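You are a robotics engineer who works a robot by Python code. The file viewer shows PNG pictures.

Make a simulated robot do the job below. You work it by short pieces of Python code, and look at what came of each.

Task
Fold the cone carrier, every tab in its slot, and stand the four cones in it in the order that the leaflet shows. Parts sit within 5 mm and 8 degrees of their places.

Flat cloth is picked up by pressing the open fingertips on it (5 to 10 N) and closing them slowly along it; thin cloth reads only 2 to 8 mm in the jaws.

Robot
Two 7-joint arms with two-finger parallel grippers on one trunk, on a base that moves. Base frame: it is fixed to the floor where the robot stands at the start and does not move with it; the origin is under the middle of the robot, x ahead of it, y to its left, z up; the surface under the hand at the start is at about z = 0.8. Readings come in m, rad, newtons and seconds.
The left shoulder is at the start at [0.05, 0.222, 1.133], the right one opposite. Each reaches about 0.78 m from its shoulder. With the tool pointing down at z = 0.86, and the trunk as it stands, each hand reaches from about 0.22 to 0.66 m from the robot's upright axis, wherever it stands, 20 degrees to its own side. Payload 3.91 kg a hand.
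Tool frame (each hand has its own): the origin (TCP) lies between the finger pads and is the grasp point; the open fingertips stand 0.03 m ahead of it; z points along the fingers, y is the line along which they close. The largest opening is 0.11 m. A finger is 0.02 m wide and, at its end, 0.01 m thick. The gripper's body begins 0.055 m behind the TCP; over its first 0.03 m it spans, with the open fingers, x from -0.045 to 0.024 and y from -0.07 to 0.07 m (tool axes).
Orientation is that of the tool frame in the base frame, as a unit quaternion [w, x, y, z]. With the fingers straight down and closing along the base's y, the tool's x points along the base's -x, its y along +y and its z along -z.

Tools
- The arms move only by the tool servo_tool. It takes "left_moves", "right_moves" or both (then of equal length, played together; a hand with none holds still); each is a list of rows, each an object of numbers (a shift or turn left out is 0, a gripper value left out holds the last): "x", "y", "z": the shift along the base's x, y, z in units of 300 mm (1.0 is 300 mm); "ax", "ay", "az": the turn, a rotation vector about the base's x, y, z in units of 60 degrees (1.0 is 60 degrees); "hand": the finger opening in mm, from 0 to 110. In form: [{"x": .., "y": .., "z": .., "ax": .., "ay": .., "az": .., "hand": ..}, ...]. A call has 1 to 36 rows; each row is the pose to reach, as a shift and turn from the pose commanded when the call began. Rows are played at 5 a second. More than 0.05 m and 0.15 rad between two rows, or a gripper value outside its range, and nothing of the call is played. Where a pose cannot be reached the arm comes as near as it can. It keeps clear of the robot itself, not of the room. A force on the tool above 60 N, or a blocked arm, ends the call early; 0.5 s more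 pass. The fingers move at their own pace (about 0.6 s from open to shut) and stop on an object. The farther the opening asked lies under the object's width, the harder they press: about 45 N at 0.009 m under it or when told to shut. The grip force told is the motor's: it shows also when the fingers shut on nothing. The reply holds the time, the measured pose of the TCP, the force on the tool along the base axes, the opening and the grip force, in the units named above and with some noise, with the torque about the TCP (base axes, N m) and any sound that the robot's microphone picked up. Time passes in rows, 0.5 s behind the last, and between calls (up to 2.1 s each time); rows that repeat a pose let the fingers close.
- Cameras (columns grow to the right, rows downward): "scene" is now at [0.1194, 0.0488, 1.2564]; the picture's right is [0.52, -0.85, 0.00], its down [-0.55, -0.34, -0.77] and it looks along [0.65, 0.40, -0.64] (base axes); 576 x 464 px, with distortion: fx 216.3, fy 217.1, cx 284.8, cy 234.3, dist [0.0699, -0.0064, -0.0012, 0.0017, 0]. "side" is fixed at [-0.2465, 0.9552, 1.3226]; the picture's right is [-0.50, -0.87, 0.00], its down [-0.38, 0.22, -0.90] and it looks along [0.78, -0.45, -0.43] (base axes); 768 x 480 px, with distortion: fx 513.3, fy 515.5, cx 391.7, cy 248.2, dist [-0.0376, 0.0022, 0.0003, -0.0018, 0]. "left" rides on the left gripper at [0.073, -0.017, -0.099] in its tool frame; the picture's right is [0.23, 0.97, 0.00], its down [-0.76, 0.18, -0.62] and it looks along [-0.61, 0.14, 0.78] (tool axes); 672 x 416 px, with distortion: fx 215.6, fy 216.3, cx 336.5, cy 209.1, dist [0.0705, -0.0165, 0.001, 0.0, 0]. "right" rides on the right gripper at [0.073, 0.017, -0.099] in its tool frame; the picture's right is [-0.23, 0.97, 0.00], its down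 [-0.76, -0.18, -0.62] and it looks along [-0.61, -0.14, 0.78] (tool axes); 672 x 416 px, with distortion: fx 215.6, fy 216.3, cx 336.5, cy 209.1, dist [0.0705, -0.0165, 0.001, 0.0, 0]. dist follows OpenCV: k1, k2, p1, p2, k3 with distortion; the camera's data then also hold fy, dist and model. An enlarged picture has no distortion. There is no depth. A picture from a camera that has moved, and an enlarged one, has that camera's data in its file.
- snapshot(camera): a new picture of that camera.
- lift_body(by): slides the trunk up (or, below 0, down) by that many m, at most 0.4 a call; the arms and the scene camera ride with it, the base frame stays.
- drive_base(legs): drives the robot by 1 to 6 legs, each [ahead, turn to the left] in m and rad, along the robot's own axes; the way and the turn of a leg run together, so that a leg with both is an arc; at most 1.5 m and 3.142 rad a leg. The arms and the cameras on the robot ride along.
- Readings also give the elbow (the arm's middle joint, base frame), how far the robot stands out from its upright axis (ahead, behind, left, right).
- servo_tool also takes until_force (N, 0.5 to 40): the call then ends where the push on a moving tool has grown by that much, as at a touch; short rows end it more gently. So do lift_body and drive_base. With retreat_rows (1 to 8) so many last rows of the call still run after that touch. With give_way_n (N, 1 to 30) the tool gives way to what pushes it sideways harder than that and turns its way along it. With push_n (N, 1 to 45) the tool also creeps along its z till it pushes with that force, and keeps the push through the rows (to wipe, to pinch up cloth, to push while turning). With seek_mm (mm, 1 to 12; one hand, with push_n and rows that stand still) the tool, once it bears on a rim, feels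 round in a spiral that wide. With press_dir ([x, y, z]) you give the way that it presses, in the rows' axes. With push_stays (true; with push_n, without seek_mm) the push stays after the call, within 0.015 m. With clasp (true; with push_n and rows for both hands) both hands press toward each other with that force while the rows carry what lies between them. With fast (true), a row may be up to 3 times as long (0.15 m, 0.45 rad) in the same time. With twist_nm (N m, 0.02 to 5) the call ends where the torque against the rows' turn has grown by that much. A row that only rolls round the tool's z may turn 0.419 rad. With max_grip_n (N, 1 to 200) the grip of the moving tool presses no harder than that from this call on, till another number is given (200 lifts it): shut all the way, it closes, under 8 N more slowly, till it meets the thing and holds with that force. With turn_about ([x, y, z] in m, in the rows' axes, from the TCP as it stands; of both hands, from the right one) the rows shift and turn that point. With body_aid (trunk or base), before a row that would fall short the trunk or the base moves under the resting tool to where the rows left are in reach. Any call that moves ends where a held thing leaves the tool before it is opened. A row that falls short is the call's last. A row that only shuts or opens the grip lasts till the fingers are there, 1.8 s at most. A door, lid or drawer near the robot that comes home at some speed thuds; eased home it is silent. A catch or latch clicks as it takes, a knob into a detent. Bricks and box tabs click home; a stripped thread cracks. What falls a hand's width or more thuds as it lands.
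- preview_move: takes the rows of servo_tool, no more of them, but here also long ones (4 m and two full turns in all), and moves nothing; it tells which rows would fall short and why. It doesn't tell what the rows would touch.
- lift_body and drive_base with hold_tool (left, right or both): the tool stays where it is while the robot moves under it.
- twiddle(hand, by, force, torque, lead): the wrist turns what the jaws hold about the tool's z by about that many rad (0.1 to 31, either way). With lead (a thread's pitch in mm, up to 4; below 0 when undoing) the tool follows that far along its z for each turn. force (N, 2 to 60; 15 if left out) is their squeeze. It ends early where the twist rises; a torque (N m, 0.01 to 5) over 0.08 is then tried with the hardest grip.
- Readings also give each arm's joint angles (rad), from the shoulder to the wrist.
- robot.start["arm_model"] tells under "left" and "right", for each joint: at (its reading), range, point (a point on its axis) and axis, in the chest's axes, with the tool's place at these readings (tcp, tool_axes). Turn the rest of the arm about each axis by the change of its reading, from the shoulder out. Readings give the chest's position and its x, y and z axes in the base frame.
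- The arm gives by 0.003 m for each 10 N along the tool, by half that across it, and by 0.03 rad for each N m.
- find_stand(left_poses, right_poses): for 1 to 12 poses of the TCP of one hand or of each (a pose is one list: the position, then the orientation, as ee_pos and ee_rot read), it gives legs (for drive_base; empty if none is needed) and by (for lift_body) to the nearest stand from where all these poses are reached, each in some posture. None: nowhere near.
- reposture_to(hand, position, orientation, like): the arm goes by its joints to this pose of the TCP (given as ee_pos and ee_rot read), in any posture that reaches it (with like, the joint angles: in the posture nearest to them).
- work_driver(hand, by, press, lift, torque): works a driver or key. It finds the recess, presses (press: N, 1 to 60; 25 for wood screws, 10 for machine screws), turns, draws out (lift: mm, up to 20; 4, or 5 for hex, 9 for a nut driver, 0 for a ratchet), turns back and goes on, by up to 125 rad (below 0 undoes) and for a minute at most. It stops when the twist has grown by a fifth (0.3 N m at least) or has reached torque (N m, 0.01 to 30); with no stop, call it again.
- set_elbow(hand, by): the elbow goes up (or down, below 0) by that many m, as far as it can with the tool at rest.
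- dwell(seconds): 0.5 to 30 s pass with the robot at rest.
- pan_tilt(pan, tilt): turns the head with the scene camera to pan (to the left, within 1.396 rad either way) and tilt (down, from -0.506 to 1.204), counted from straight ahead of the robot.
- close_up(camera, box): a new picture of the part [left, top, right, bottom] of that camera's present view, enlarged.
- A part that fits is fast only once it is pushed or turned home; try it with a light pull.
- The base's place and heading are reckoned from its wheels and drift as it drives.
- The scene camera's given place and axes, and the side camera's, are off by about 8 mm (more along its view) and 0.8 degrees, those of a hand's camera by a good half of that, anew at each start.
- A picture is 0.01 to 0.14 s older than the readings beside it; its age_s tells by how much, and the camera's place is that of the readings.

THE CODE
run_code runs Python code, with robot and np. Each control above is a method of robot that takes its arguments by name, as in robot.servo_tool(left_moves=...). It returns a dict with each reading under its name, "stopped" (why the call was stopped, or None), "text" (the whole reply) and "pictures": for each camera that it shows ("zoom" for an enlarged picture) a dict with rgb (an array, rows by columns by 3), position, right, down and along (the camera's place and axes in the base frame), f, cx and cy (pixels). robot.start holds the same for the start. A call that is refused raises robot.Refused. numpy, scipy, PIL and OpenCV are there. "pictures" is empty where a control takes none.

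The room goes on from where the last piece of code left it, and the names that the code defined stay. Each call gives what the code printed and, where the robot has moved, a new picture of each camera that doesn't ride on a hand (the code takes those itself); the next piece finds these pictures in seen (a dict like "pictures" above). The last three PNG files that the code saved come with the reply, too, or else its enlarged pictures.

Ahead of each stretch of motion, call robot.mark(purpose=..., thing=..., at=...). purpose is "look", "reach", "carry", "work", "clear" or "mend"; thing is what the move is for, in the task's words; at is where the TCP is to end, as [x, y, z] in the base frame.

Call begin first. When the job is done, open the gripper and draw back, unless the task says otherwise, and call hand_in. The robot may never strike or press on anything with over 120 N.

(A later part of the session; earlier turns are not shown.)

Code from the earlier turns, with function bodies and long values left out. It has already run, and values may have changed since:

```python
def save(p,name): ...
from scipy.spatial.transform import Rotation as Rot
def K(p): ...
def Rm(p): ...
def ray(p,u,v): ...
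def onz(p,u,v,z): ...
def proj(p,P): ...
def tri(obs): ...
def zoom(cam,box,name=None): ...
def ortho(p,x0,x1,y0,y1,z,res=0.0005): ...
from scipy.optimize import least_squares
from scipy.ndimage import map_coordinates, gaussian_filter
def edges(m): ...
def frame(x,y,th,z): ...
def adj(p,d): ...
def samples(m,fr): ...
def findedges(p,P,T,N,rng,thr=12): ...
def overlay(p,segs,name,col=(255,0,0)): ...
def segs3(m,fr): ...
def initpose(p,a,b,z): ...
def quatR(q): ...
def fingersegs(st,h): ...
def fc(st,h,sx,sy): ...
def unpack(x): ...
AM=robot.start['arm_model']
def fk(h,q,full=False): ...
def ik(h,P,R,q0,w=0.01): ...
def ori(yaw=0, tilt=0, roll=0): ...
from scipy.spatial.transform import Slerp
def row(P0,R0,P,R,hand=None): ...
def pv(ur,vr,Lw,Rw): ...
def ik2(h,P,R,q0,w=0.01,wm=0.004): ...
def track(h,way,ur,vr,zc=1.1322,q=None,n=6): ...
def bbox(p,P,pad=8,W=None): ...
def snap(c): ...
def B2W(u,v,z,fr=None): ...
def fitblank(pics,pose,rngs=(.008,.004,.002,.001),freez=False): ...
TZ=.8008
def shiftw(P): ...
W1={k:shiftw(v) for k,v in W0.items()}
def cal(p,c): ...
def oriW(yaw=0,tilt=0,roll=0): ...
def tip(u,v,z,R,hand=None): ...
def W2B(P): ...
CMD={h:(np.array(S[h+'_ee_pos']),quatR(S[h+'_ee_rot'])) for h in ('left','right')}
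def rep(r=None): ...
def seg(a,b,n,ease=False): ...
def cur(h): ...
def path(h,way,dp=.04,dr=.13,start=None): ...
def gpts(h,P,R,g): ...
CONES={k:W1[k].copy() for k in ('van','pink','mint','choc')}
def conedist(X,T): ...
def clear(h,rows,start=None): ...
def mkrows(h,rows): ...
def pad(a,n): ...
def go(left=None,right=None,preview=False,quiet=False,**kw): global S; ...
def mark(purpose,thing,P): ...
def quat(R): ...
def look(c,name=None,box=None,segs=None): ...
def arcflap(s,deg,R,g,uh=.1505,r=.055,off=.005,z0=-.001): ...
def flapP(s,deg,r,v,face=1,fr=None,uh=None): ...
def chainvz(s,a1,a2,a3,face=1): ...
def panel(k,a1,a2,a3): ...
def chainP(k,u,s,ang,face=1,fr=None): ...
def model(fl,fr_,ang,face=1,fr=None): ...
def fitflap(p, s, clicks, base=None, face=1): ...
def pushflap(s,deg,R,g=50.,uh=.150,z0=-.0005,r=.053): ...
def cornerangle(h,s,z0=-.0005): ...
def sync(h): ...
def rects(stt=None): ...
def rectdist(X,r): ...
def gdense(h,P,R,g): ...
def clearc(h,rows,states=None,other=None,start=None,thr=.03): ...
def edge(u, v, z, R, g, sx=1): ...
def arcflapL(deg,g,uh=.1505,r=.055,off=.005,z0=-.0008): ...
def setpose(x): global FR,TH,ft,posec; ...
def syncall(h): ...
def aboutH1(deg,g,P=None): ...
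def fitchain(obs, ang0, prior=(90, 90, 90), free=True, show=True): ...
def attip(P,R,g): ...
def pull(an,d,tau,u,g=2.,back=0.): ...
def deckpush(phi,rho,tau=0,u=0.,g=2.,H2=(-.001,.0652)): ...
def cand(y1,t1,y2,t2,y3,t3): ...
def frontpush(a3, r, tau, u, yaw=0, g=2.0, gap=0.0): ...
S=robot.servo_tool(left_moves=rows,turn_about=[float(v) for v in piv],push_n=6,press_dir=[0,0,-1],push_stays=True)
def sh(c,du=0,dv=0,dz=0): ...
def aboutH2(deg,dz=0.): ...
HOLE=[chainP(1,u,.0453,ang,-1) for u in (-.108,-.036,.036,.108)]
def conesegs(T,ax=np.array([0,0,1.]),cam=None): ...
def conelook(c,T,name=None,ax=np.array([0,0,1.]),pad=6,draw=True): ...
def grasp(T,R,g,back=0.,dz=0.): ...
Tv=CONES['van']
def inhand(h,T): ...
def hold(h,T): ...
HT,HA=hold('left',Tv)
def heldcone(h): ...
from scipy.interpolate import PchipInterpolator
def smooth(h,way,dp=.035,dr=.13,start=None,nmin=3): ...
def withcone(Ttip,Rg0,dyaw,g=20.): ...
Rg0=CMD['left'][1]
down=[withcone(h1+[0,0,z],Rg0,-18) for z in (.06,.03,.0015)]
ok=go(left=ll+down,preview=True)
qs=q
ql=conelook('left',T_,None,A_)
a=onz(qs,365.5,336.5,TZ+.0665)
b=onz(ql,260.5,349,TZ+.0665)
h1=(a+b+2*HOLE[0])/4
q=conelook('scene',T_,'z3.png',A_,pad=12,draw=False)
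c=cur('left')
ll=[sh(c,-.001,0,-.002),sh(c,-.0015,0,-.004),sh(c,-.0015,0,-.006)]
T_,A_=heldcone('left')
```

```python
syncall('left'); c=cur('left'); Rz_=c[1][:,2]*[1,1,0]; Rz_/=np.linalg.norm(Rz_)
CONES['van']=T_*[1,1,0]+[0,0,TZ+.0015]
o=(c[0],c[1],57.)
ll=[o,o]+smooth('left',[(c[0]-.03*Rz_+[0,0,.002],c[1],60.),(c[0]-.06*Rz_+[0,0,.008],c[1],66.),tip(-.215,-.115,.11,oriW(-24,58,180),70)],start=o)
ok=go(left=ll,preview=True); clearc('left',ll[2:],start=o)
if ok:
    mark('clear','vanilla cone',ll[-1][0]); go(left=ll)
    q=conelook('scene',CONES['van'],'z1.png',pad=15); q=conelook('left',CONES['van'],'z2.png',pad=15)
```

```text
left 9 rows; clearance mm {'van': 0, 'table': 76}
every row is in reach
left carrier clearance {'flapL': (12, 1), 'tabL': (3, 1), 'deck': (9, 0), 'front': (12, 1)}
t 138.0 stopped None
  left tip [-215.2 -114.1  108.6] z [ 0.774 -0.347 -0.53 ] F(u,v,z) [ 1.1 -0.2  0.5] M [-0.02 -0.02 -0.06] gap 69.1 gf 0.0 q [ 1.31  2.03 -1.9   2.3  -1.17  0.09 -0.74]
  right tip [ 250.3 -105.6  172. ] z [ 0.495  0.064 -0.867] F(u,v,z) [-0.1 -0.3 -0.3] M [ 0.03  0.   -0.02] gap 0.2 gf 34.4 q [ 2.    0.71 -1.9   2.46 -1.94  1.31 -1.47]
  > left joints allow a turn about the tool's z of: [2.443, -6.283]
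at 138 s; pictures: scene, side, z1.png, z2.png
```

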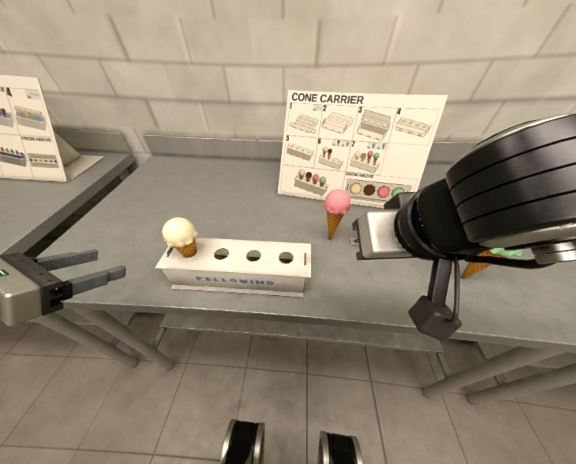

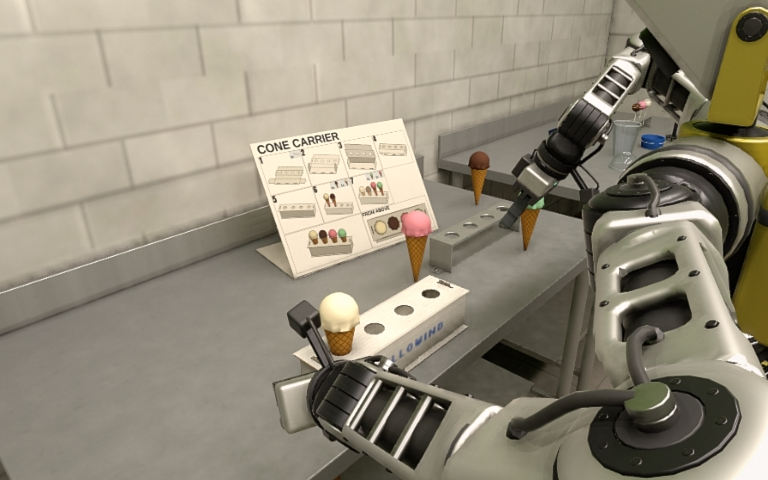

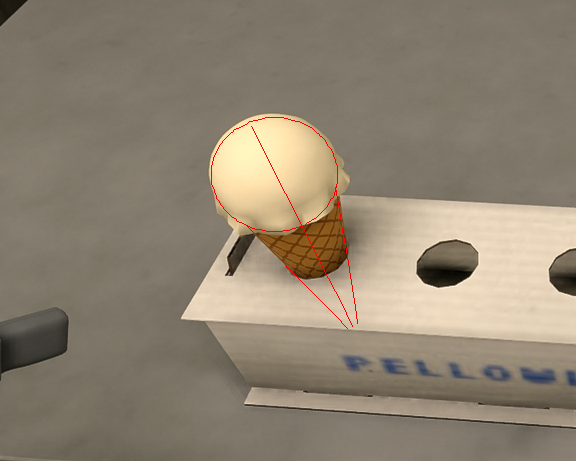

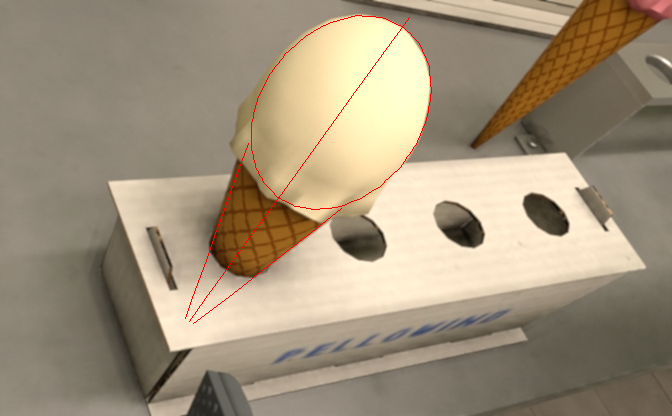

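```python
def chestT(dh=0,df=0):
    x,y,h=S['robot x, y, heading']; C=np.array(S['chest position']); Rc=np.array(S['chest axes']).T
    Rz=Rot.from_euler('z',dh,degrees=True).as_matrix(); o=np.array([x,y,0]); C=o+Rz@(C-o)+df*np.array([np.cos(h+np.radians(dh)),np.sin(h+np.radians(dh)),0]); return C,Rz@Rc
def armclear(h,q,C,Rc,skip=()):
    P,R,pts,_=fk(h,q,1); W_=C+pts@Rc.T; X=np.vstack([np.linspace(W_[1],W_[3],12),np.linspace(W_[3],W_[5],16)])
    return {k:int((conedist(X,T)-.055)*1000) for k,T in CONES.items() if k not in skip and conedist(X,T)<.2}, W_
def trackW(h,way,q,dh=0,df=0,n=6,verbose=True):
    C,Rc=chestT(dh,df); q=np.array(q,float); P,R=fk(h,q); qs=[]
    for nm,w in way:
        Pn=Rc.T@(w[0]-C); Rn=Rc.T@w[1]; sl=Slerp([0,1],Rot.from_matrix([R,Rn])); worst=0
        for t in np.linspace(0,1,n+1)[1:]:
            q,e,er=ik2(h,P+(Pn-P)*t,sl(t).as_matrix(),q); worst=max(worst,e)
        P,R=Pn,Rn; cl,W_=armclear(h,q,C,Rc); qs.append(q)
        if verbose: print(nm.ljust(8),q.round(2),'err %.4f %.3f'%(worst,er),'elbow',W2B(W_[3]).round(2),cl)
    return qs
Tc,Tp,Tm=CONES['choc'],CONES['pink'],CONES['mint']
hb=[h*[1,1,0]+[0,0,TZ+.0015] for h in HOLE]
def plan(roll,tl=66,yc=-5,yh=40,yp=15,ym=10):
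    return [('c hover',grasp(Tc,oriW(yc,tl,roll),80,.09,.14)),('c pre',grasp(Tc,oriW(yc,tl,roll),80,.06,.01)),('choc',grasp(Tc,oriW(yc,tl,roll),60)),('c up',grasp(Tc,oriW(yc,tl,roll),60,0.03,.19)),('h2 up',grasp(hb[1],oriW(yh,tl,roll),60,0,.1)),('h2',grasp(hb[1],oriW(yh,tl,roll),60)),('p pre',grasp(Tp,oriW(yp,tl,roll),60,.06,.0)),('pink',grasp(Tp,oriW(yp,tl,roll),60)),('h3 up',grasp(hb[2],oriW(yh,tl,roll),60,0,.09)),('h3',grasp(hb[2],oriW(yh,tl,roll),60)),('m pre',grasp(Tm,oriW(ym,tl,roll),60,.06,.0)),('mint',grasp(Tm,oriW(ym,tl,roll),60)),('h4 up',grasp(hb[3],oriW(yh,tl,roll),60,0,.09)),('h4',grasp(hb[3],oriW(yh,tl,roll),60))]
print('same wrist branch, camera below'); trackW('right',plan(0),S['right_joint angles'],25)
print('flipped, camera on top'); trackW('right',plan(180),[1.4,.8,-1.4,1.2,0,-.4,-1.7],25);
```

```text
same wrist branch, camera below
c hover  [ 1.31  2.03 -1.56  1.54 -1.59  0.2  -3.  ] err 0.0084 0.029 elbow [ 0.62 -0.33  0.37] {}
c pre    [ 1.07  1.74 -1.81  1.24 -1.66 -0.25 -2.74] err 0.0006 0.000 elbow [ 0.6  -0.24  0.35] {'mint': 87}
choc     [ 1.    1.51 -1.72  0.89 -2.16 -0.26 -2.2 ] err 0.0000 0.000 elbow [ 0.58 -0.19  0.32] {'mint': 80, 'choc': 115}
c up     [ 0.2   2.05 -0.91  1.26 -2.51 -0.22 -1.57] err 0.0000 0.000 elbow [ 0.57 -0.24  0.47] {}
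h2 up    [ 1.87  0.38 -2.12  2.29 -2.83  1.38 -1.1 ] err 0.0084 0.000 elbow [ 0.29 -0.05  0.42] {}
h2       [ 1.94 -0.09 -2.57  2.13 -2.86  1.35 -0.52] err 0.0013 0.052 elbow [ 0.17 -0.09  0.43] {}
p pre    [ 1.91  0.93 -2.57  2.44 -2.86  1.47 -1.  ] err 0.0080 0.314 elbow [ 0.46 -0.08  0.39] {}
pink     [ 1.96  0.94 -2.57  2.25 -2.86  1.23 -1.07] err 0.0075 0.263 elbow [ 0.46 -0.08  0.4 ] {'pink': 107}
h3 up    [ 2.27  0.19 -2.57  2.48 -2.86  1.29 -0.58] err 0.0054 0.058 elbow [ 0.26 -0.1   0.52] {}
h3       [ 1.92  0.11 -2.57  2.31 -2.86  1.46 -0.61] err 0.0047 0.174 elbow [ 0.22 -0.07  0.43] {}
m pre    [ 1.42  2.57 -2.28  2.21 -2.14 -0.28 -3.  ] err 0.0380 0.036 elbow [ 0.58 -0.49  0.37] {}
mint     [ 1.75  2.55 -2.26  2.19 -2.57  0.06 -2.62] err 0.0007 0.000 elbow [ 0.58 -0.48  0.29] {'mint': 115}
h4 up    [ 0.26  1.15 -0.62  2.51 -2.86  0.77 -2.18] err 0.0221 0.231 elbow [ 0.54 -0.18  0.22] {'mint': 98}
h4       [-0.34  0.4  -0.17  2.45 -2.86  0.87 -3.  ] err 0.0196 0.116 elbow [ 0.45 -0.36  0.08] {}
flipped, camera on top
c hover  [ 0.81  2.06 -1.36  1.51  0.61  0.08 -1.83] err 0.0000 0.000 elbow [ 0.6  -0.3   0.43] {}
c pre    [ 1.88  1.84 -2.32  1.24  0.56  0.08 -2.09] err 0.0000 0.000 elbow [ 0.61 -0.27  0.31] {'mint': 86}
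choc     [ 1.61  1.48 -2.44  0.89  1.19  0.31 -2.29] err 0.0000 0.000 elbow [ 0.57 -0.18  0.33] {'mint': 80, 'choc': 115}
c up     [ 0.4   1.99 -0.94  1.26 -0.06  0.18 -1.03] err 0.0000 0.000 elbow [ 0.59 -0.25  0.45] {}
h2 up    [ 1.    0.5  -1.31  2.29  0.05 -1.53 -1.91] err 0.0084 0.000 elbow [ 0.34 -0.08  0.2 ] {'pink': 122, 'mint': 105}
h2       [ 0.82  0.53 -1.47  2.14 -0.23 -1.33 -1.78] err 0.0000 0.000 elbow [ 0.36 -0.1   0.16] {'pink': 135, 'mint': 85}
p pre    [ 0.61  1.33 -1.38  2.43 -0.38 -1.26 -1.38] err 0.0000 0.000 elbow [ 0.56 -0.17  0.27] {'mint': 105}
pink     [ 0.69  1.25 -1.3   2.26 -0.23 -1.13 -1.46] err 0.0000 0.000 elbow [ 0.54 -0.16  0.26] {'pink': 115, 'mint': 83}
h3 up    [ 0.93  0.78 -1.32  2.49  0.02 -1.44 -1.87] err 0.0000 0.000 elbow [ 0.42 -0.09  0.21] {'mint': 52}
h3       [ 0.74  0.79 -1.45  2.32 -0.29 -1.25 -1.76] err 0.0000 0.000 elbow [ 0.44 -0.12  0.18] {'mint': 44}
m pre    [ 0.46  2.1  -1.99  2.23 -1.43 -1.08 -0.21] err 0.0068 0.000 elbow [ 0.59 -0.29  0.46] {}
mint     [ 0.41  2.06 -1.75  2.19 -1.26 -0.94 -0.25] err 0.0000 0.000 elbow [ 0.59 -0.27  0.45] {'mint': 115}
h4 up    [ 1.54  1.29 -2.02  2.51 -0.13 -0.73 -1.49] err 0.0221 0.230 elbow [ 0.53 -0.13  0.33] {'mint': 134}
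h4       [ 1.23  1.04 -2.06  2.46 -0.41 -1.21 -1.37] err 0.0196 0.000 elbow [ 0.48 -0.1   0.28] {'mint': 85}
at 138 s; pictures: none, as the robot has not moved
```

```python
ps0=cal(robot.start['pictures']['side'],'side')
for nm,uv in (('cup',(625,168)),('lid',(652,145)),('sign',(560,150)),('corner',(635,203))): print(nm,W2B(onz(ps0,*uv,TZ)).round(2))
DH=20
Rc_=oriW(-6,66,180)
hov=grasp(Tc,Rc_,80,.10,.15)
qs=trackW('right',[('c hover',hov),('c pre',grasp(Tc,Rc_,80,.06,.01)),('choc',grasp(Tc,Rc_,60))],[1.45,1.3,-1.5,1.2,0.1,-.2,-1.7],DH,n=1)
C,Rc=chestT(DH)
for q3 in (-1.3,-1.5):
  for q5 in (-.5,0.3):
    q,e,er=ik2('right',Rc.T@(hov[0]-C),Rc.T@hov[1],np.array([1.3,1.5,q3,1.3,q5,-.2,-1.5]),w=.02); print(q.round(2),e,W2B(armclear('right',q,C,Rc)[1][3]).round(2))
qh=qs[0]; q0=np.array(S['right_joint angles'])
for dh in (0,DH):
    C,Rc=chestT(dh); print('heading',dh)
    for t in np.linspace(0,1,9):
        q=q0+(qh-q0)*t; P,R=fk('right',q); P=C+Rc@P; R=Rc@R; X=gpts('right',P,R,40)
        print('  ',W2B(P).round(2),'low %.2f'%(X[:,2].min()-TZ),{k:int(conedist(X,T)*1000) for k,T in CONES.items() if conedist(X,T)<.15},armclear('right',q,C,Rc)[0])
print('after turning back')
trackW('right',plan(180,66,-5,35,10,0)[4:],[1.2,.4,-1.5,2,0,-1.2,-1.8],0);
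```

```text
cup [1.36 0.04 0.  ]
lid [1.78 0.07 0.  ]
sign [1.44 0.33 0.  ]
corner [ 1.01 -0.11  0.  ]
c hover  [ 1.42  1.94 -1.55  1.56  1.43 -0.31 -2.93] err 0.0000 0.001 elbow [ 0.63 -0.34  0.36] {}
c pre    [ 1.19  1.63 -1.82  1.24  1.64  0.16 -2.97] err 0.0000 0.000 elbow [ 0.61 -0.26  0.34] {'mint': 82}
choc     [ 1.39  1.37 -2.13  0.87  1.12  0.23 -2.28] err 0.0000 0.001 elbow [ 0.58 -0.19  0.32] {'mint': 78, 'choc': 115}
[ 0.66  2.01 -1.16  1.56 -0.11  0.01 -1.09] 2.8722816077880027e-05 [ 0.61 -0.32  0.43]
[ 0.66  2.01 -1.15  1.56  0.3   0.01 -1.49] 2.451817636190806e-05 [ 0.61 -0.32  0.43]
[ 0.66  2.01 -1.16  1.56 -0.11  0.01 -1.09] 3.365568868734144e-05 [ 0.61 -0.32  0.43]
[ 1.21  1.94 -1.43  1.57  1.43 -0.23 -2.86] 0.00014752101919710995 [ 0.63 -0.34  0.38]
heading 0
   [ 0.25 -0.12  0.2 ] low 0.17 {} {}
   [ 0.25 -0.15  0.18] low 0.15 {} {}
   [ 0.23 -0.14  0.21] low 0.17 {} {}
   [ 0.24 -0.1   0.27] low 0.21 {} {}
   [ 0.31 -0.03  0.31] low 0.24 {'mint': 131} {}
   [0.44 0.03 0.33] low 0.25 {'mint': 104} {'mint': 143}
   [0.6  0.04 0.32] low 0.25 {'mint': 100} {}
   [ 0.74 -0.01  0.28] low 0.24 {} {}
   [ 0.85 -0.1   0.25] low 0.23 {} {}
heading 20
   [ 0.12 -0.1   0.2 ] low 0.17 {'pink': 143} {}
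   [ 0.13 -0.13  0.18] low 0.15 {'pink': 140} {}
   [ 0.11 -0.13  0.21] low 0.17 {'pink': 141} {}
   [ 0.11 -0.09  0.27] low 0.21 {'pink': 135} {}
   [0.15 0.01 0.31] low 0.24 {'pink': 113} {}
   [0.25 0.11 0.33] low 0.25 {'pink': 108, 'mint': 132} {'mint': 129}
   [0.39 0.17 0.32] low 0.25 {'mint': 115} {'mint': 111}
   [0.55 0.17 0.28] low 0.24 {'mint': 101} {'mint': 118}
   [0.68 0.12 0.25] low 0.23 {'mint': 119, 'choc': 110} {}
after turning back
h2 up    [ 1.22  0.03 -1.53  1.93  0.15 -1.34 -1.84] err 0.0000 0.000 elbow [ 0.36 -0.15  0.24] {'mint': 141}
h2       [ 1.04  0.06 -1.69  1.8  -0.1  -1.18 -1.74] err 0.0000 0.000 elbow [ 0.36 -0.17  0.19] {'mint': 132}
p pre    [ 0.99  0.72 -1.58  2.13 -0.17 -1.24 -1.61] err 0.0000 0.000 elbow [ 0.54 -0.23  0.21] {'mint': 125}
pink     [ 1.04  0.63 -1.53  1.91 -0.08 -1.11 -1.66] err 0.0000 0.000 elbow [ 0.52 -0.21  0.22] {'pink': 115, 'mint': 103}
h3 up    [ 1.18  0.29 -1.53  2.15  0.13 -1.3  -1.86] err 0.0000 0.000 elbow [ 0.43 -0.16  0.23] {'mint': 103}
h3       [ 1.01  0.31 -1.66  2.01 -0.13 -1.15 -1.78] err 0.0000 0.000 elbow [ 0.44 -0.18  0.19] {'mint': 101}
m pre    [ 0.83  1.7  -1.65  2.33 -0.65 -0.72 -1.08] err 0.0000 0.000 elbow [ 0.66 -0.44  0.35] {}
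mint     [ 0.85  1.55 -1.52  2.18 -0.42 -0.66 -1.24] err 0.0000 0.000 elbow [ 0.66 -0.41  0.33] {'mint': 115}
h4 up    [ 1.17  0.56 -1.51  2.32  0.15 -1.19 -1.88] err 0.0000 0.000 elbow [ 0.51 -0.19  0.24] {'mint': 115}
h4       [ 0.96  0.57 -1.62  2.17 -0.15 -1.04 -1.81] err 0.0000 0.000 elbow [ 0.51 -0.21  0.19] {'mint': 118}
at 138 s; pictures: none, as the robot has not moved
```

```python
Rc_=oriW(-10,66,180); hov=grasp(Tc,Rc_,80,.07,.12)
C,Rc=chestT(DH)
for s0 in ([1.5,1.5,-1.5,1.3,0,-.2,-1.7],[2.0,1.4,-2.0,1.3,0,-.3,-1.7],[2.2,1.3,-2.1,1.3,0,-.3,-1.7],[1.2,1.2,-1.0,1.3,0,-.3,-1.7],[1.4,1.1,-1.0,1.3,0,-.3,-1.7]):
    q,e,er=ik2('right',Rc.T@(hov[0]-C),Rc.T@hov[1],np.array(s0),w=.01,wm=0); print(q.round(2),round(e,4),W2B(armclear('right',q,C,Rc)[1][3]).round(2),armclear('right',q,C,Rc)[0])
g_=grasp(Tc,Rc_,60)
for s0 in ([1.3,1.3,-1.5,.9,0,-.2,-1.7],[1.2,1.0,-1.0,.9,0,-.2,-1.7],[1.6,1.2,-2.2,.9,0,-.2,-1.7]):
    q,e,er=ik2('right',Rc.T@(g_[0]-C),Rc.T@g_[1],np.array(s0),w=.01,wm=0); print('g',q.round(2),round(e,4),W2B(armclear('right',q,C,Rc)[1][3]).round(2),armclear('right',q,C,Rc)[0])
```

```text
[ 0.71  1.85 -1.14  1.49  0.53 -0.13 -1.78] 0.0 [ 0.62 -0.29  0.4 ] {'mint': 131}
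[ 1.64  1.82 -1.78  1.49  1.04 -0.33 -2.57] 0.0 [ 0.63 -0.31  0.34] {'mint': 131}
[ 1.83  1.84 -1.9   1.49  1.06 -0.37 -2.64] 0.0 [ 0.63 -0.31  0.32] {'mint': 131}
[ 0.63  1.87 -1.1   1.49  0.39 -0.12 -1.61] 0.0 [ 0.62 -0.29  0.4 ] {'mint': 131}
[ 0.66  1.86 -1.11  1.49  0.44 -0.13 -1.67] 0.0 [ 0.62 -0.29  0.4 ] {'mint': 131}
g [ 0.63  1.38 -1.05  0.93  0.18  0.02 -1.63] 0.0 [ 0.59 -0.21  0.29] {'mint': 68, 'choc': 115}
g [ 0.62  1.38 -1.04  0.93  0.14  0.02 -1.59] 0.0 [ 0.59 -0.21  0.29] {'mint': 68, 'choc': 115}
g [ 0.64  1.38 -1.07  0.93  0.24  0.02 -1.68] 0.0 [ 0.59 -0.21  0.29] {'mint': 68, 'choc': 115}
at 138 s; pictures: none, as the robot has not moved
```

```python
def conefit(c,T,show=None,pad=8):
    # silhouette fit of an upright cone's wafer; returns the picture and its edge points
    q=conelook(c,T,None,pad=pad); return q
def waferpts(q,T,z0=.012,z1=.095,rng=.012):
    im=q['rgb'].astype(float); br=(im[...,0]-im[...,2])/(im.sum(2)+30); br=gaussian_filter(br,.8)
    d=T-q['position']; s=np.cross(d,[0,0,1.]); s/=np.linalg.norm(s); out=[]
    for z in np.arange(z0,z1,.004):
        r=.003+.187*z; t=np.arange(-r-rng,r+rng,.0001); uv=proj(q,T+[0,0,z]+t[:,None]*s)
        if uv.min()<2 or uv[:,0].max()>im.shape[1]-3 or uv[:,1].max()>im.shape[0]-3: continue
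        v=map_coordinates(br,[uv[:,1],uv[:,0]],order=1); k=np.where(v>.19)[0]
        if len(k)>10 and k[0]>0 and k[-1]<len(t)-1: out.append((z,t[k[0]],t[k[-1]]))
    return np.array(out),s
Sb=S
mark('reach','chocolate cone',grasp(Tc,Rc_,80)[0])
S=robot.drive_base(legs=[[0,float(np.radians(DH))]]); rep(); print(S['robot x, y, heading'])
syncall('left'); syncall('right')
p2=look('scene','scene.png',None,model(90,90,(92.3,86.5,91.9),-1)+conesegs(Tp,cam=cal(snap('scene'),'scene')))
q=conelook('scene',Tp,'z1.png',pad=10)
```

```text
t 139.6 stopped None
  left tip [-317.5 -260.5  109.4] z [ 0.845 -0.05  -0.532] F(u,v,z) [ 0.3  0.9 -0.8] M [0.05 0.03 0.02] gap 69.1 gf 0.0 q [ 1.21  2.03 -1.81  2.32 -1.06  0.07 -0.82]
  right tip [114.7 -88.9 170.1] z [ 0.441  0.236 -0.866] F(u,v,z) [ 0.4 -0.9  0.1] M [-0.04 -0.03  0.  ] gap 0.2 gf 34.4 q [ 2.01  0.71 -1.89  2.46 -1.92  1.32 -1.48]
[-0.0112, 0.3438, 0.661]
at 140 s; pictures: scene, side, scene.png, z1.png
```

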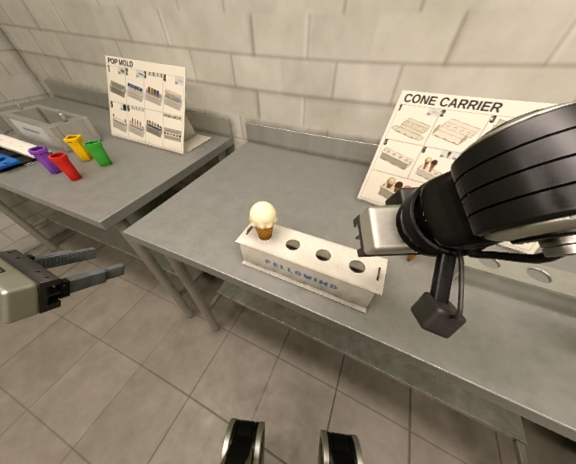

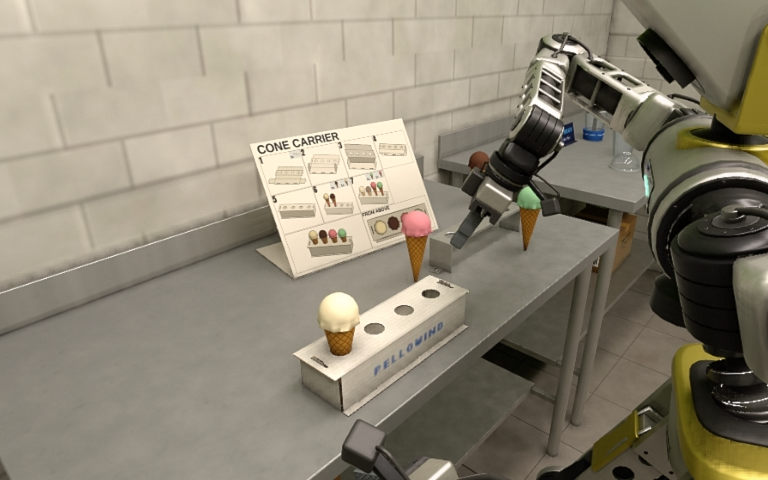

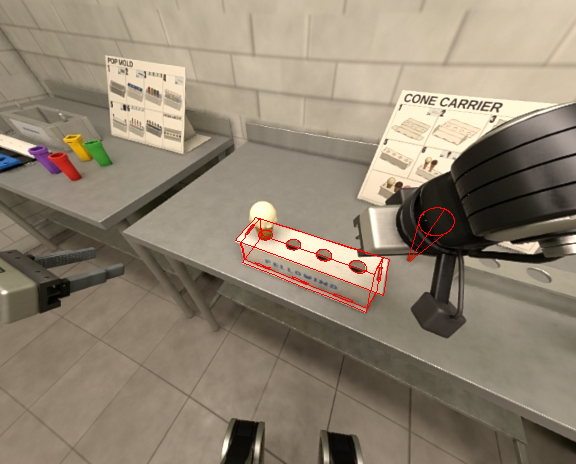

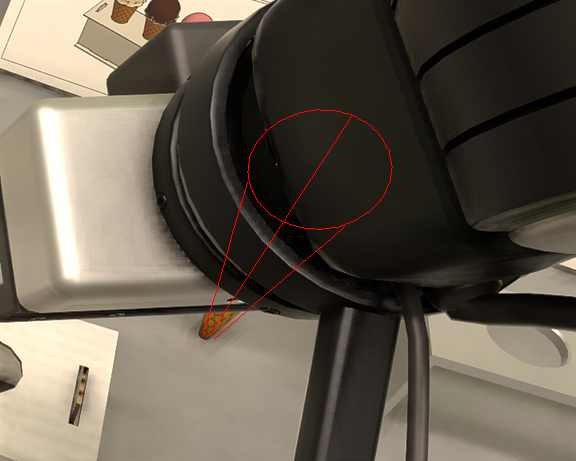

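```python
Rc_=oriW(-9,66,180); hov=grasp(Tc,Rc_,80,.075,.12)
C,Rc=chestT(0)
def ik3(h,P,R,q0,fix):
    rg=np.array(AM[h]['range'])
    def f(q):
        p,r=fk(h,q); return np.r_[(p-P)*10,Rot.from_matrix(r@R.T).as_rotvec(),.1*(q[fix]-q0[fix]),.001*(q-q0)]
    s=least_squares(f,q0,bounds=(rg[:,0],rg[:,1])); return s.x,np.linalg.norm(s.fun[:6])
qh,e=ik3('right',Rc.T@(hov[0]-C),Rc.T@hov[1],np.array([1.15,1.8,-1.45,1.5,.7,-.25,-2.1]),0); print(qh.round(2),e)
q0=np.array(S['right_joint angles']); worst=9
for t in np.linspace(0,1,11):
    q=q0+(qh-q0)*t; P,R=fk('right',q); P=C+Rc@P; R=Rc@R; X=gpts('right',P,R,40)
    cl={k:int(conedist(X,T)*1000) for k,T in CONES.items()}; ac=armclear('right',q,C,Rc)[0]; lf=rectdist(X,(W1['leafBL'],W1['leafBR'],W1['leafTL']))
    worst=min(worst,min(cl.values())/1000,lf,*[v/1000 for v in ac.values()])
    print('  ',W2B(P).round(2),'low %.2f'%(X[:,2].min()-TZ),min(cl.values()),ac,'leaflet %.2f'%lf)
print(worst)
```

```text
[ 1.15  1.86 -1.43  1.51  1.04 -0.21 -2.43] 5.48725374752018e-06
   [ 0.12 -0.1   0.2 ] low 0.17 143 {} leaflet 0.37
   [ 0.12 -0.12  0.18] low 0.14 138 {} leaflet 0.37
   [ 0.12 -0.13  0.18] low 0.14 132 {} leaflet 0.37
   [ 0.11 -0.11  0.21] low 0.17 132 {} leaflet 0.37
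   [ 0.11 -0.07  0.24] low 0.19 119 {} leaflet 0.33
   [0.14 0.   0.26] low 0.20 90 {'pink': 140, 'mint': 130} leaflet 0.28
   [0.2  0.08 0.27] low 0.20 71 {'mint': 107} leaflet 0.21
   [0.3  0.15 0.27] low 0.20 85 {'mint': 83} leaflet 0.16
   [0.43 0.18 0.25] low 0.20 77 {'mint': 71} leaflet 0.11
   [0.56 0.18 0.23] low 0.20 75 {'mint': 88} leaflet 0.11
   [0.68 0.14 0.22] low 0.20 71 {'mint': 134} leaflet 0.21
0.071
at 140 s; pictures: none, as the robot has not moved
```

```python
hov=grasp(Tc,Rc_,80,.075,.145)
qh,e=ik3('right',Rc.T@(hov[0]-C),Rc.T@hov[1],np.array([1.15,1.86,-1.43,1.5,1.0,-.25,-2.4]),0); print(qh.round(2),e)
mark('reach','chocolate cone',hov[0])
S=robot.reposture_to(hand='right',position=[float(v) for v in hov[0]],orientation=quat(hov[1]),like=[float(v) for v in qh]); rep(); syncall('right')
print('elbow',W2B(S['right_elbow']))
p=look('right','right.png',None,conesegs(Tc,cam=cal(snap('right'),'right')))
rr=smooth('right',[grasp(Tc,Rc_,85,.068,.07),grasp(Tc,Rc_,85,.055,.008)],dp=.03)
go(right=rr+[grasp(Tc,Rc_,80,.03),grasp(Tc,Rc_,60)],preview=True)
```

```text
[ 1.15  1.88 -1.36  1.52  1.21 -0.27 -2.6 ] 2.5747993006042076e-06
t 144.2 stopped None
  left tip [-317.7 -260.8  109.5] z [ 0.845 -0.05  -0.532] F(u,v,z) [ 0.2  1.7 -0.1] M [ 0.01 -0.03 -0.02] gap 69.1 gf 0.0 q [ 1.22  2.02 -1.83  2.31 -1.06  0.06 -0.83]
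  right tip [681.  167.8 230.8] z [ 0.903 -0.139 -0.406] F(u,v,z) [-0.   0.2 -0.2] M [0.02 0.   0.02] gap 0.2 gf 35.1 q [ 1.09  1.88 -1.34  1.52  1.2  -0.24 -2.57]
elbow [ 0.6263 -0.3127  0.3788]
right 9 rows; clearance mm {'mint': 67, 'choc': 8, 'table': 76}
every row is in reach
at 144 s; pictures: scene, side, right.png
```

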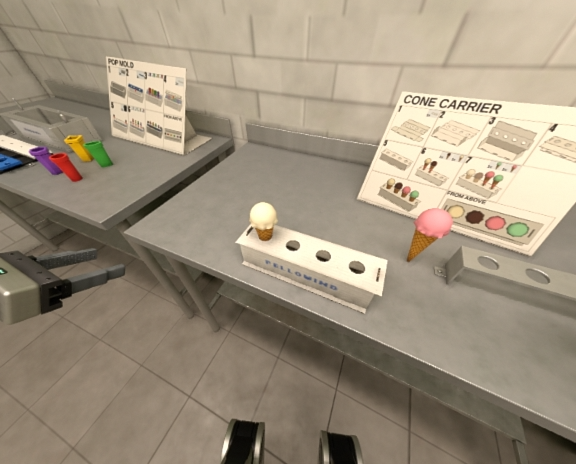

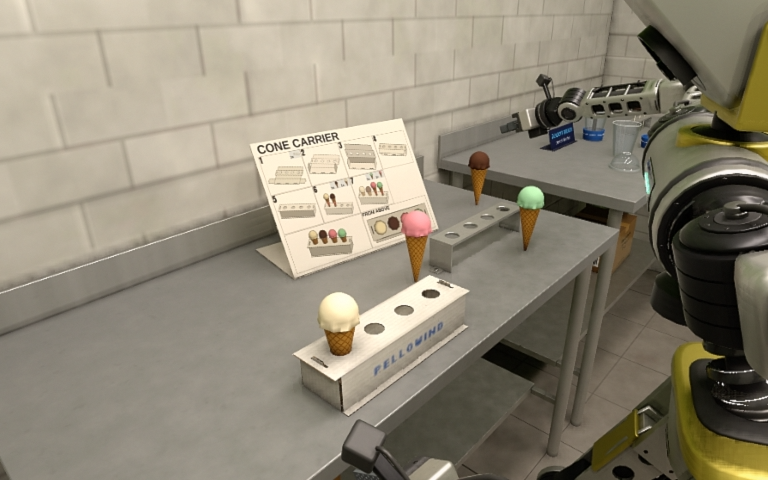

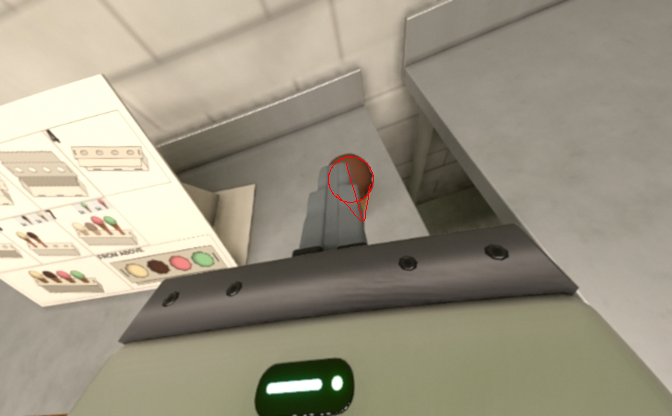

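```python
mark('reach','chocolate cone',grasp(Tc,Rc_,80)[0]); go(right=rr,max_grip_n=8)
print('elbow',W2B(S['right_elbow']),armclear('right',np.array(S['right_joint angles']),*chestT())[0])
q=conelook('right',Tc,'z1.png',pad=25); 
p=cal(snap('right'),'right'); overlay(p,fingersegs(S,'right')+conesegs(Tc,cam=p),'right.png')
q2=conelook('side',Tc,'z2.png',pad=25)
```

```text
t 146.1 stopped None
  left tip [-317.8 -261.   109.2] z [ 0.845 -0.05  -0.532] F(u,v,z) [0.  0.1 0.4] M [ 0.01  0.02 -0.05] gap 69.1 gf 0.0 q [ 1.21  2.02 -1.81  2.32 -1.06  0.06 -0.83]
  right tip [684.9 188.5  93.3] z [ 0.902 -0.142 -0.407] F(u,v,z) [-0.1 -0.5 -0.6] M [0.   0.   0.04] gap 84.7 gf 0.1 q [ 2.13  1.71 -2.58  1.28 -0.31 -0.09 -1.16]
  > right joints allow a turn about the tool's z of: [4.363, -2.618]
elbow [ 0.6145 -0.2695  0.3064] {'mint': 70}
at 146 s; pictures: scene, side, z1.png, right.png, z2.png
```

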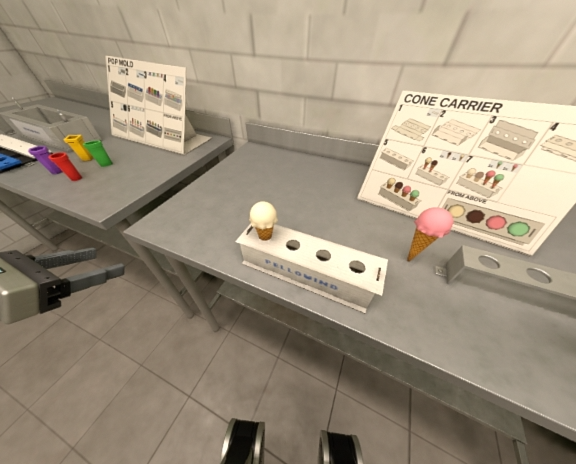

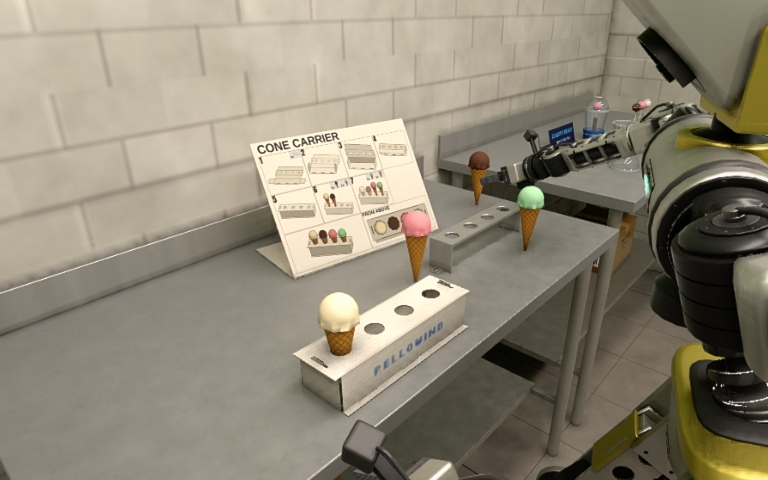

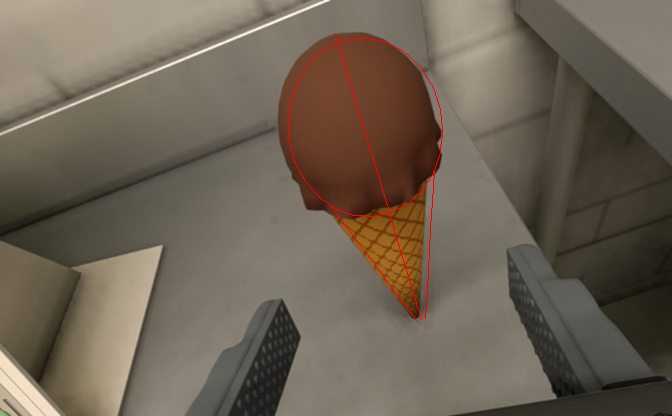

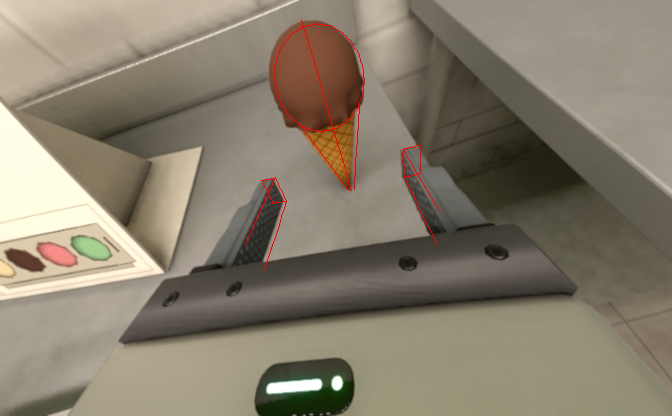

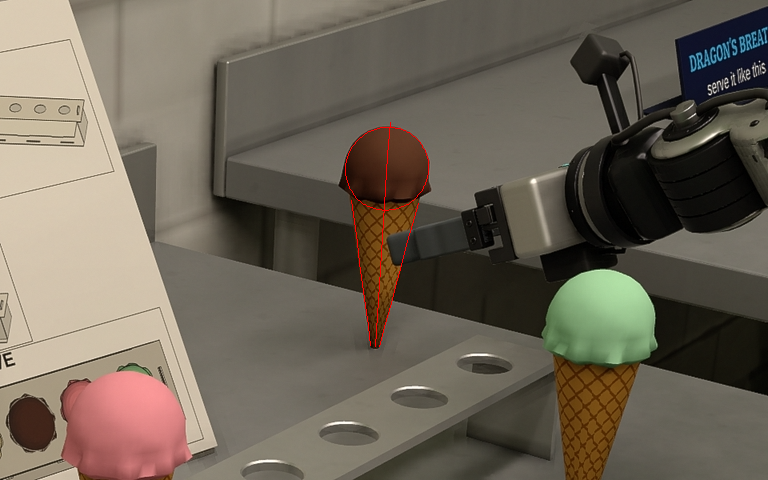

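```python
def locate(q,T):
    T=T.copy()
    for it in range(2):
        E,s=waferpts(q,T,.012,.075); mid=(E[:,1]+E[:,2])/2; wid=(E[:,2]-E[:,1])/2-(.003+.187*E[:,0])
        T=T+np.median(mid)*s
    print('n',len(E),'lateral slope',np.polyfit(E[:,0],mid,1).round(4),'width err',np.median(wid).round(4)); return T,s
T1,s_=locate(q,Tc); T2=onz(q,415.5,315,TZ); print((W2B(Tc)*1000).round(1),(W2B(T1)*1000).round(1),(W2B(T2)*1000).round(1))
f_=np.cross([0,0,1.],s_); Tc=T1+f_*((T2-T1)@f_)*.7; Tc[2]=TZ; CONES['choc']=Tc; print((W2B(Tc)*1000).round(1))
overlay(q,conesegs(Tc,cam=q),'z1.png')
syncall('right')
rr=[grasp(Tc,Rc_,82,.040,.004),grasp(Tc,Rc_,76,.022,.002),grasp(Tc,Rc_,70,.008,.001),grasp(Tc,Rc_,64,0,.001)]
go(right=rr,preview=True)
```

```text
n 16 lateral slope [ 0.0033 -0.0001] width err -0.0011
[691.8 236.2   0. ] [688.9 236.3   0. ] [689.3 240.9   0. ]
[688.9 239.5   0. ]
right 4 rows; clearance mm {'mint': 74, 'choc': 8, 'table': 77}
every row is in reach
at 146 s; pictures: scene, side, z1.png
```

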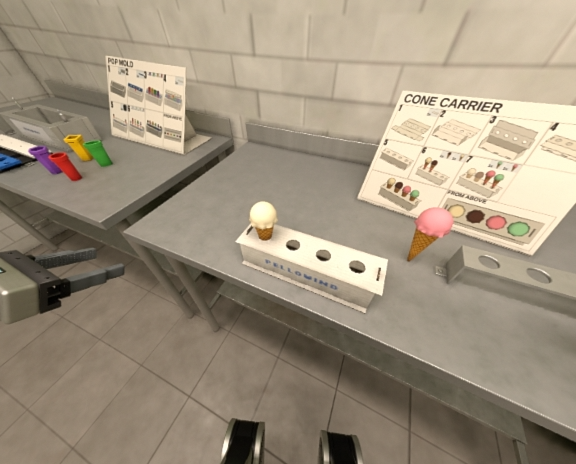

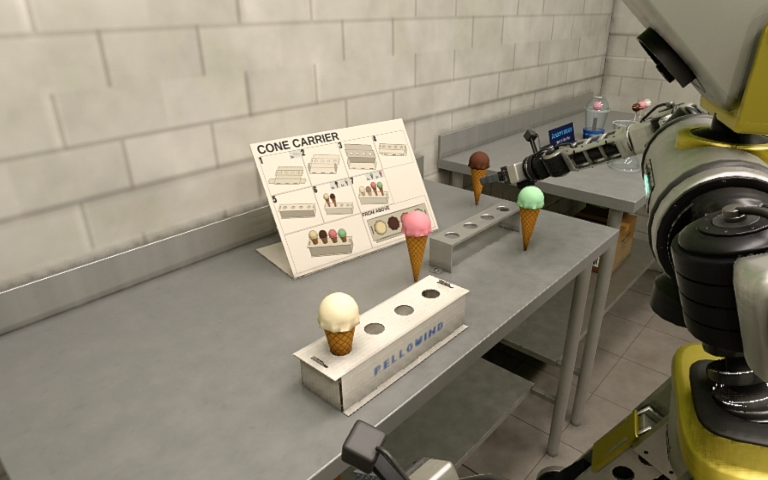

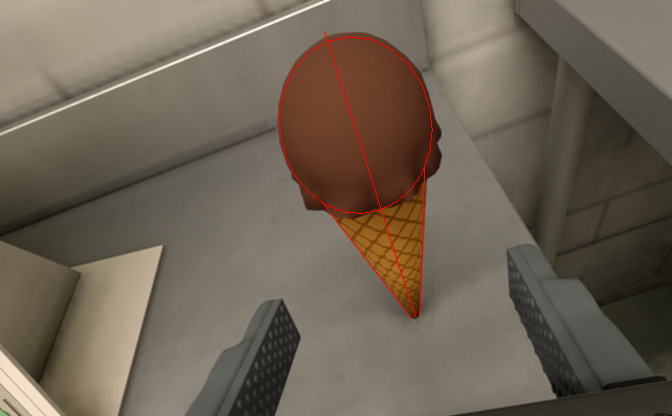

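```python
rr=[grasp(Tc,Rc_,85,b,dz) for b,dz in ((.046,.005),(.034,.003),(.021,.002),(.009,.001),(.002,.001),(0,.001))]
go(right=rr)
print('elbow',W2B(S['right_elbow']),armclear('right',np.array(S['right_joint angles']),*chestT())[0])
print('cone axis in tool',(inhand('right',Tc)*1000).round(1))
q=conelook('right',Tc,'z1.png',pad=10)
```

```text
t 148.3 stopped None
  left tip [-317.8 -260.9  109.4] z [ 0.845 -0.049 -0.532] F(u,v,z) [-0.4  0.9  0. ] M [-0.02  0.02 -0.03] gap 69.1 gf 0.1 q [ 1.19  2.03 -1.78  2.32 -1.06  0.07 -0.81]
  right tip [689.9 246.1  86.8] z [ 0.901 -0.151 -0.407] F(u,v,z) [ 0.4 -0.6 -0.9] M [-0.04 -0.03 -0.02] gap 84.7 gf 0.1 q [ 1.73  1.37 -2.51  0.96 -1.44 -0.19  0.38]
  > right joints allow a turn about the tool's z of: [2.618, -3.316]
elbow [ 0.5789 -0.185   0.3299] {'mint': 71, 'choc': 114}
cone axis in tool [-1.1  0.2 23.3]
at 148 s; pictures: scene, side, z1.png
```

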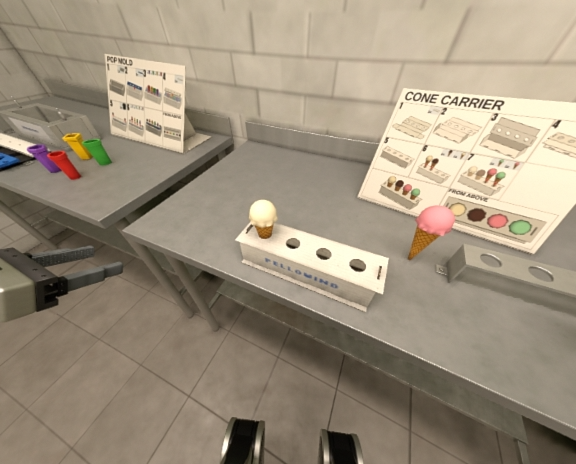

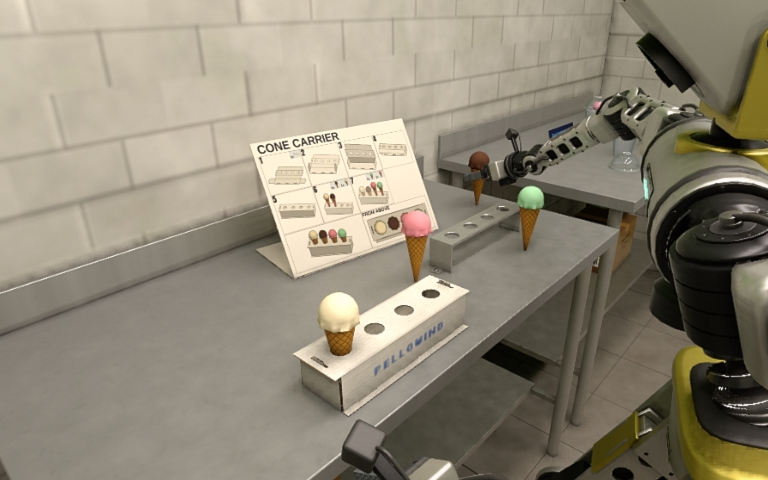

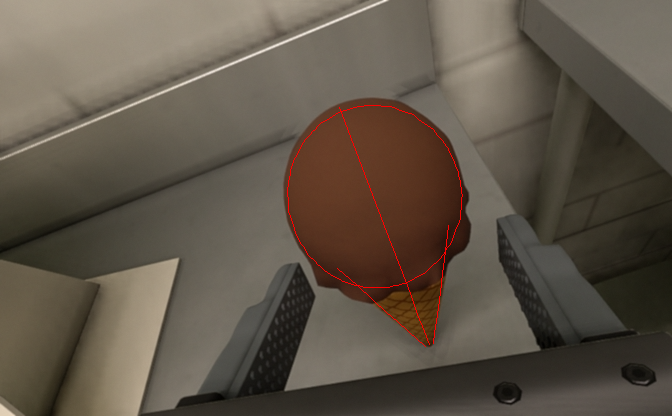

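```python
c=sh(cur('right'),0,0,-.002); go(right=[(c[0],c[1],62.),(c[0],c[1],20.),(c[0],c[1],20.)],max_grip_n=8)
HT,HA=hold('right',Tc); print((inhand('right',Tc)*1000).round(1))
q=conelook('right',Tc,'z1.png',pad=10)
syncall('right'); Rg0=CMD['right'][1]; CONES.pop('choc',None)
def coneclear(rows,start=None):
    m={}
    a=start or cur('right')
    for b in rows:
        for P,R,g in seg(a,b,3):
            T=P+R@HT; X=np.array([T+[0,0,z]+r*np.array([np.cos(t),np.sin(t),0]) for z,r in ((0,.003),(.02,.007),(.04,.0105),(.06,.014),(.08,.018),(.1,.022),(.115,.032),(.13,.029),(.15,.018)) for t in np.arange(16)*np.pi/8])
            for k,T2 in CONES.items(): m[k]=min(m.get(k,9),conedist(X,T2))
            m['leaf']=min(m.get('leaf',9),rectdist(X,(W1['leafBL'],W1['leafBR'],W1['leafTL'])))
        a=b
    print('held cone clearance',{k:int(v*1000) for k,v in m.items()})
rr=smooth('right',[withcone(Tc+[0,0,.03],Rg0,0),withcone(B2W(.645,.205,.13),Rg0,5),withcone(B2W(.50,.14,.20),Rg0,18),withcone(B2W(.28,.085,.205),Rg0,36),withcone(B2W(.08,.03,.17),Rg0,52),withcone(B2W(-.03,-.02,.15),Rg0,62)],dp=.04)
go(right=rr,preview=True); coneclear(rr)
```

```text
t 151.6 stopped None
  left tip [-317.7 -260.9  109.4] z [ 0.845 -0.05  -0.532] F(u,v,z) [-0.1 -0.2  0.3] M [-0.   -0.04  0.03] gap 69.1 gf 0.1 q [ 1.19  2.03 -1.78  2.32 -1.06  0.07 -0.81]
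  right tip [690.5 245.4  83.8] z [ 0.902 -0.145 -0.407] F(u,v,z) [ 0.6  0.2 -1.2] M [ 0.03  0.01 -0.02] gap 42.5 gf 10.5 q [ 1.72  1.36 -2.51  0.95 -1.48 -0.2   0.42]
  > right joints allow a turn about the tool's z of: [2.618, -3.316]
[ 1.8 -0.6 22.5]
right 24 rows; clearance mm {'pink': 105, 'mint': 81, 'van': 84, 'table': 78}
every row is in reach
held cone clearance {'pink': 40, 'mint': 139, 'van': 51, 'leaf': 147}
at 152 s; pictures: scene, side, z1.png
```

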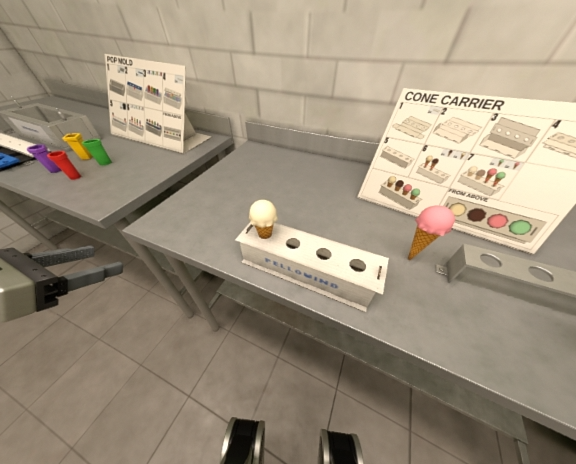

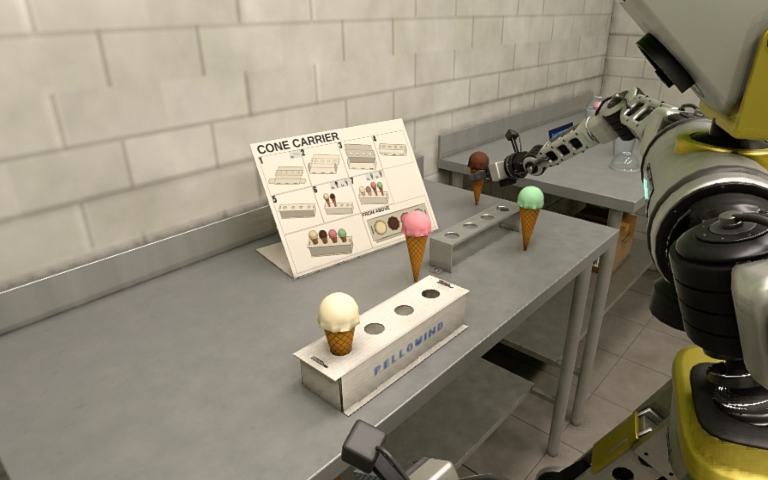

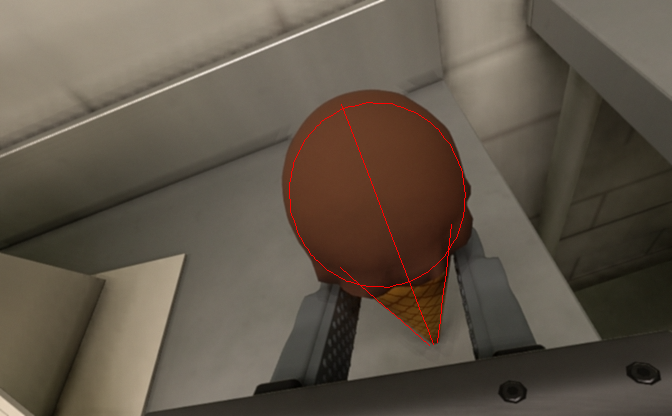

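```python
rr=smooth('right',[withcone(Tc+[0,0,.03],Rg0,0),withcone(B2W(.645,.205,.13),Rg0,5),withcone(B2W(.50,.14,.205),Rg0,17),withcone(B2W(.26,.07,.215),Rg0,34),withcone(B2W(.08,.0,.17),Rg0,47),withcone(B2W(-.012,-.042,.125),Rg0,53)],dp=.04)
ok=go(right=rr,preview=True); coneclear(rr)
if ok:
    mark('carry','chocolate cone',withcone(hb[1],Rg0,53)[0]); go(right=rr)
    print('elbow',W2B(S['right_elbow']),armclear('right',np.array(S['right_joint angles']),*chestT())[0])
    T_,A_=heldcone('right'); q=conelook('right',T_,'z1.png',A_,pad=10); q=conelook('side',T_,'z2.png',A_,pad=30)
```

```text
right 24 rows; clearance mm {'pink': 123, 'mint': 81, 'van': 75, 'table': 78}
every row is in reach
held cone clearance {'pink': 55, 'mint': 141, 'van': 59, 'leaf': 148}
t 157.7 stopped None
  left tip [-317.7 -260.8  109.4] z [ 0.845 -0.05  -0.532] F(u,v,z) [0.9 0.  0.5] M [-0.02 -0.02 -0.04] gap 69.1 gf 0.2 q [ 1.19  2.04 -1.78  2.33 -1.05  0.07 -0.81]
  right tip [-16.8 -36.  209.4] z [ 0.66  0.63 -0.41] F(u,v,z) [ 0.8  0.1 -0.6] M [-0.01 -0.01  0.02] gap 42.5 gf 11.0 q [ 1.77  0.53 -1.89  2.32 -2.8   1.25  1.74]
  > right joints allow a turn about the tool's z of: [1.571, -5.585]
elbow [ 0.3689 -0.0581  0.3809] {}
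at 158 s; pictures: scene, side, z1.png, z2.png
```

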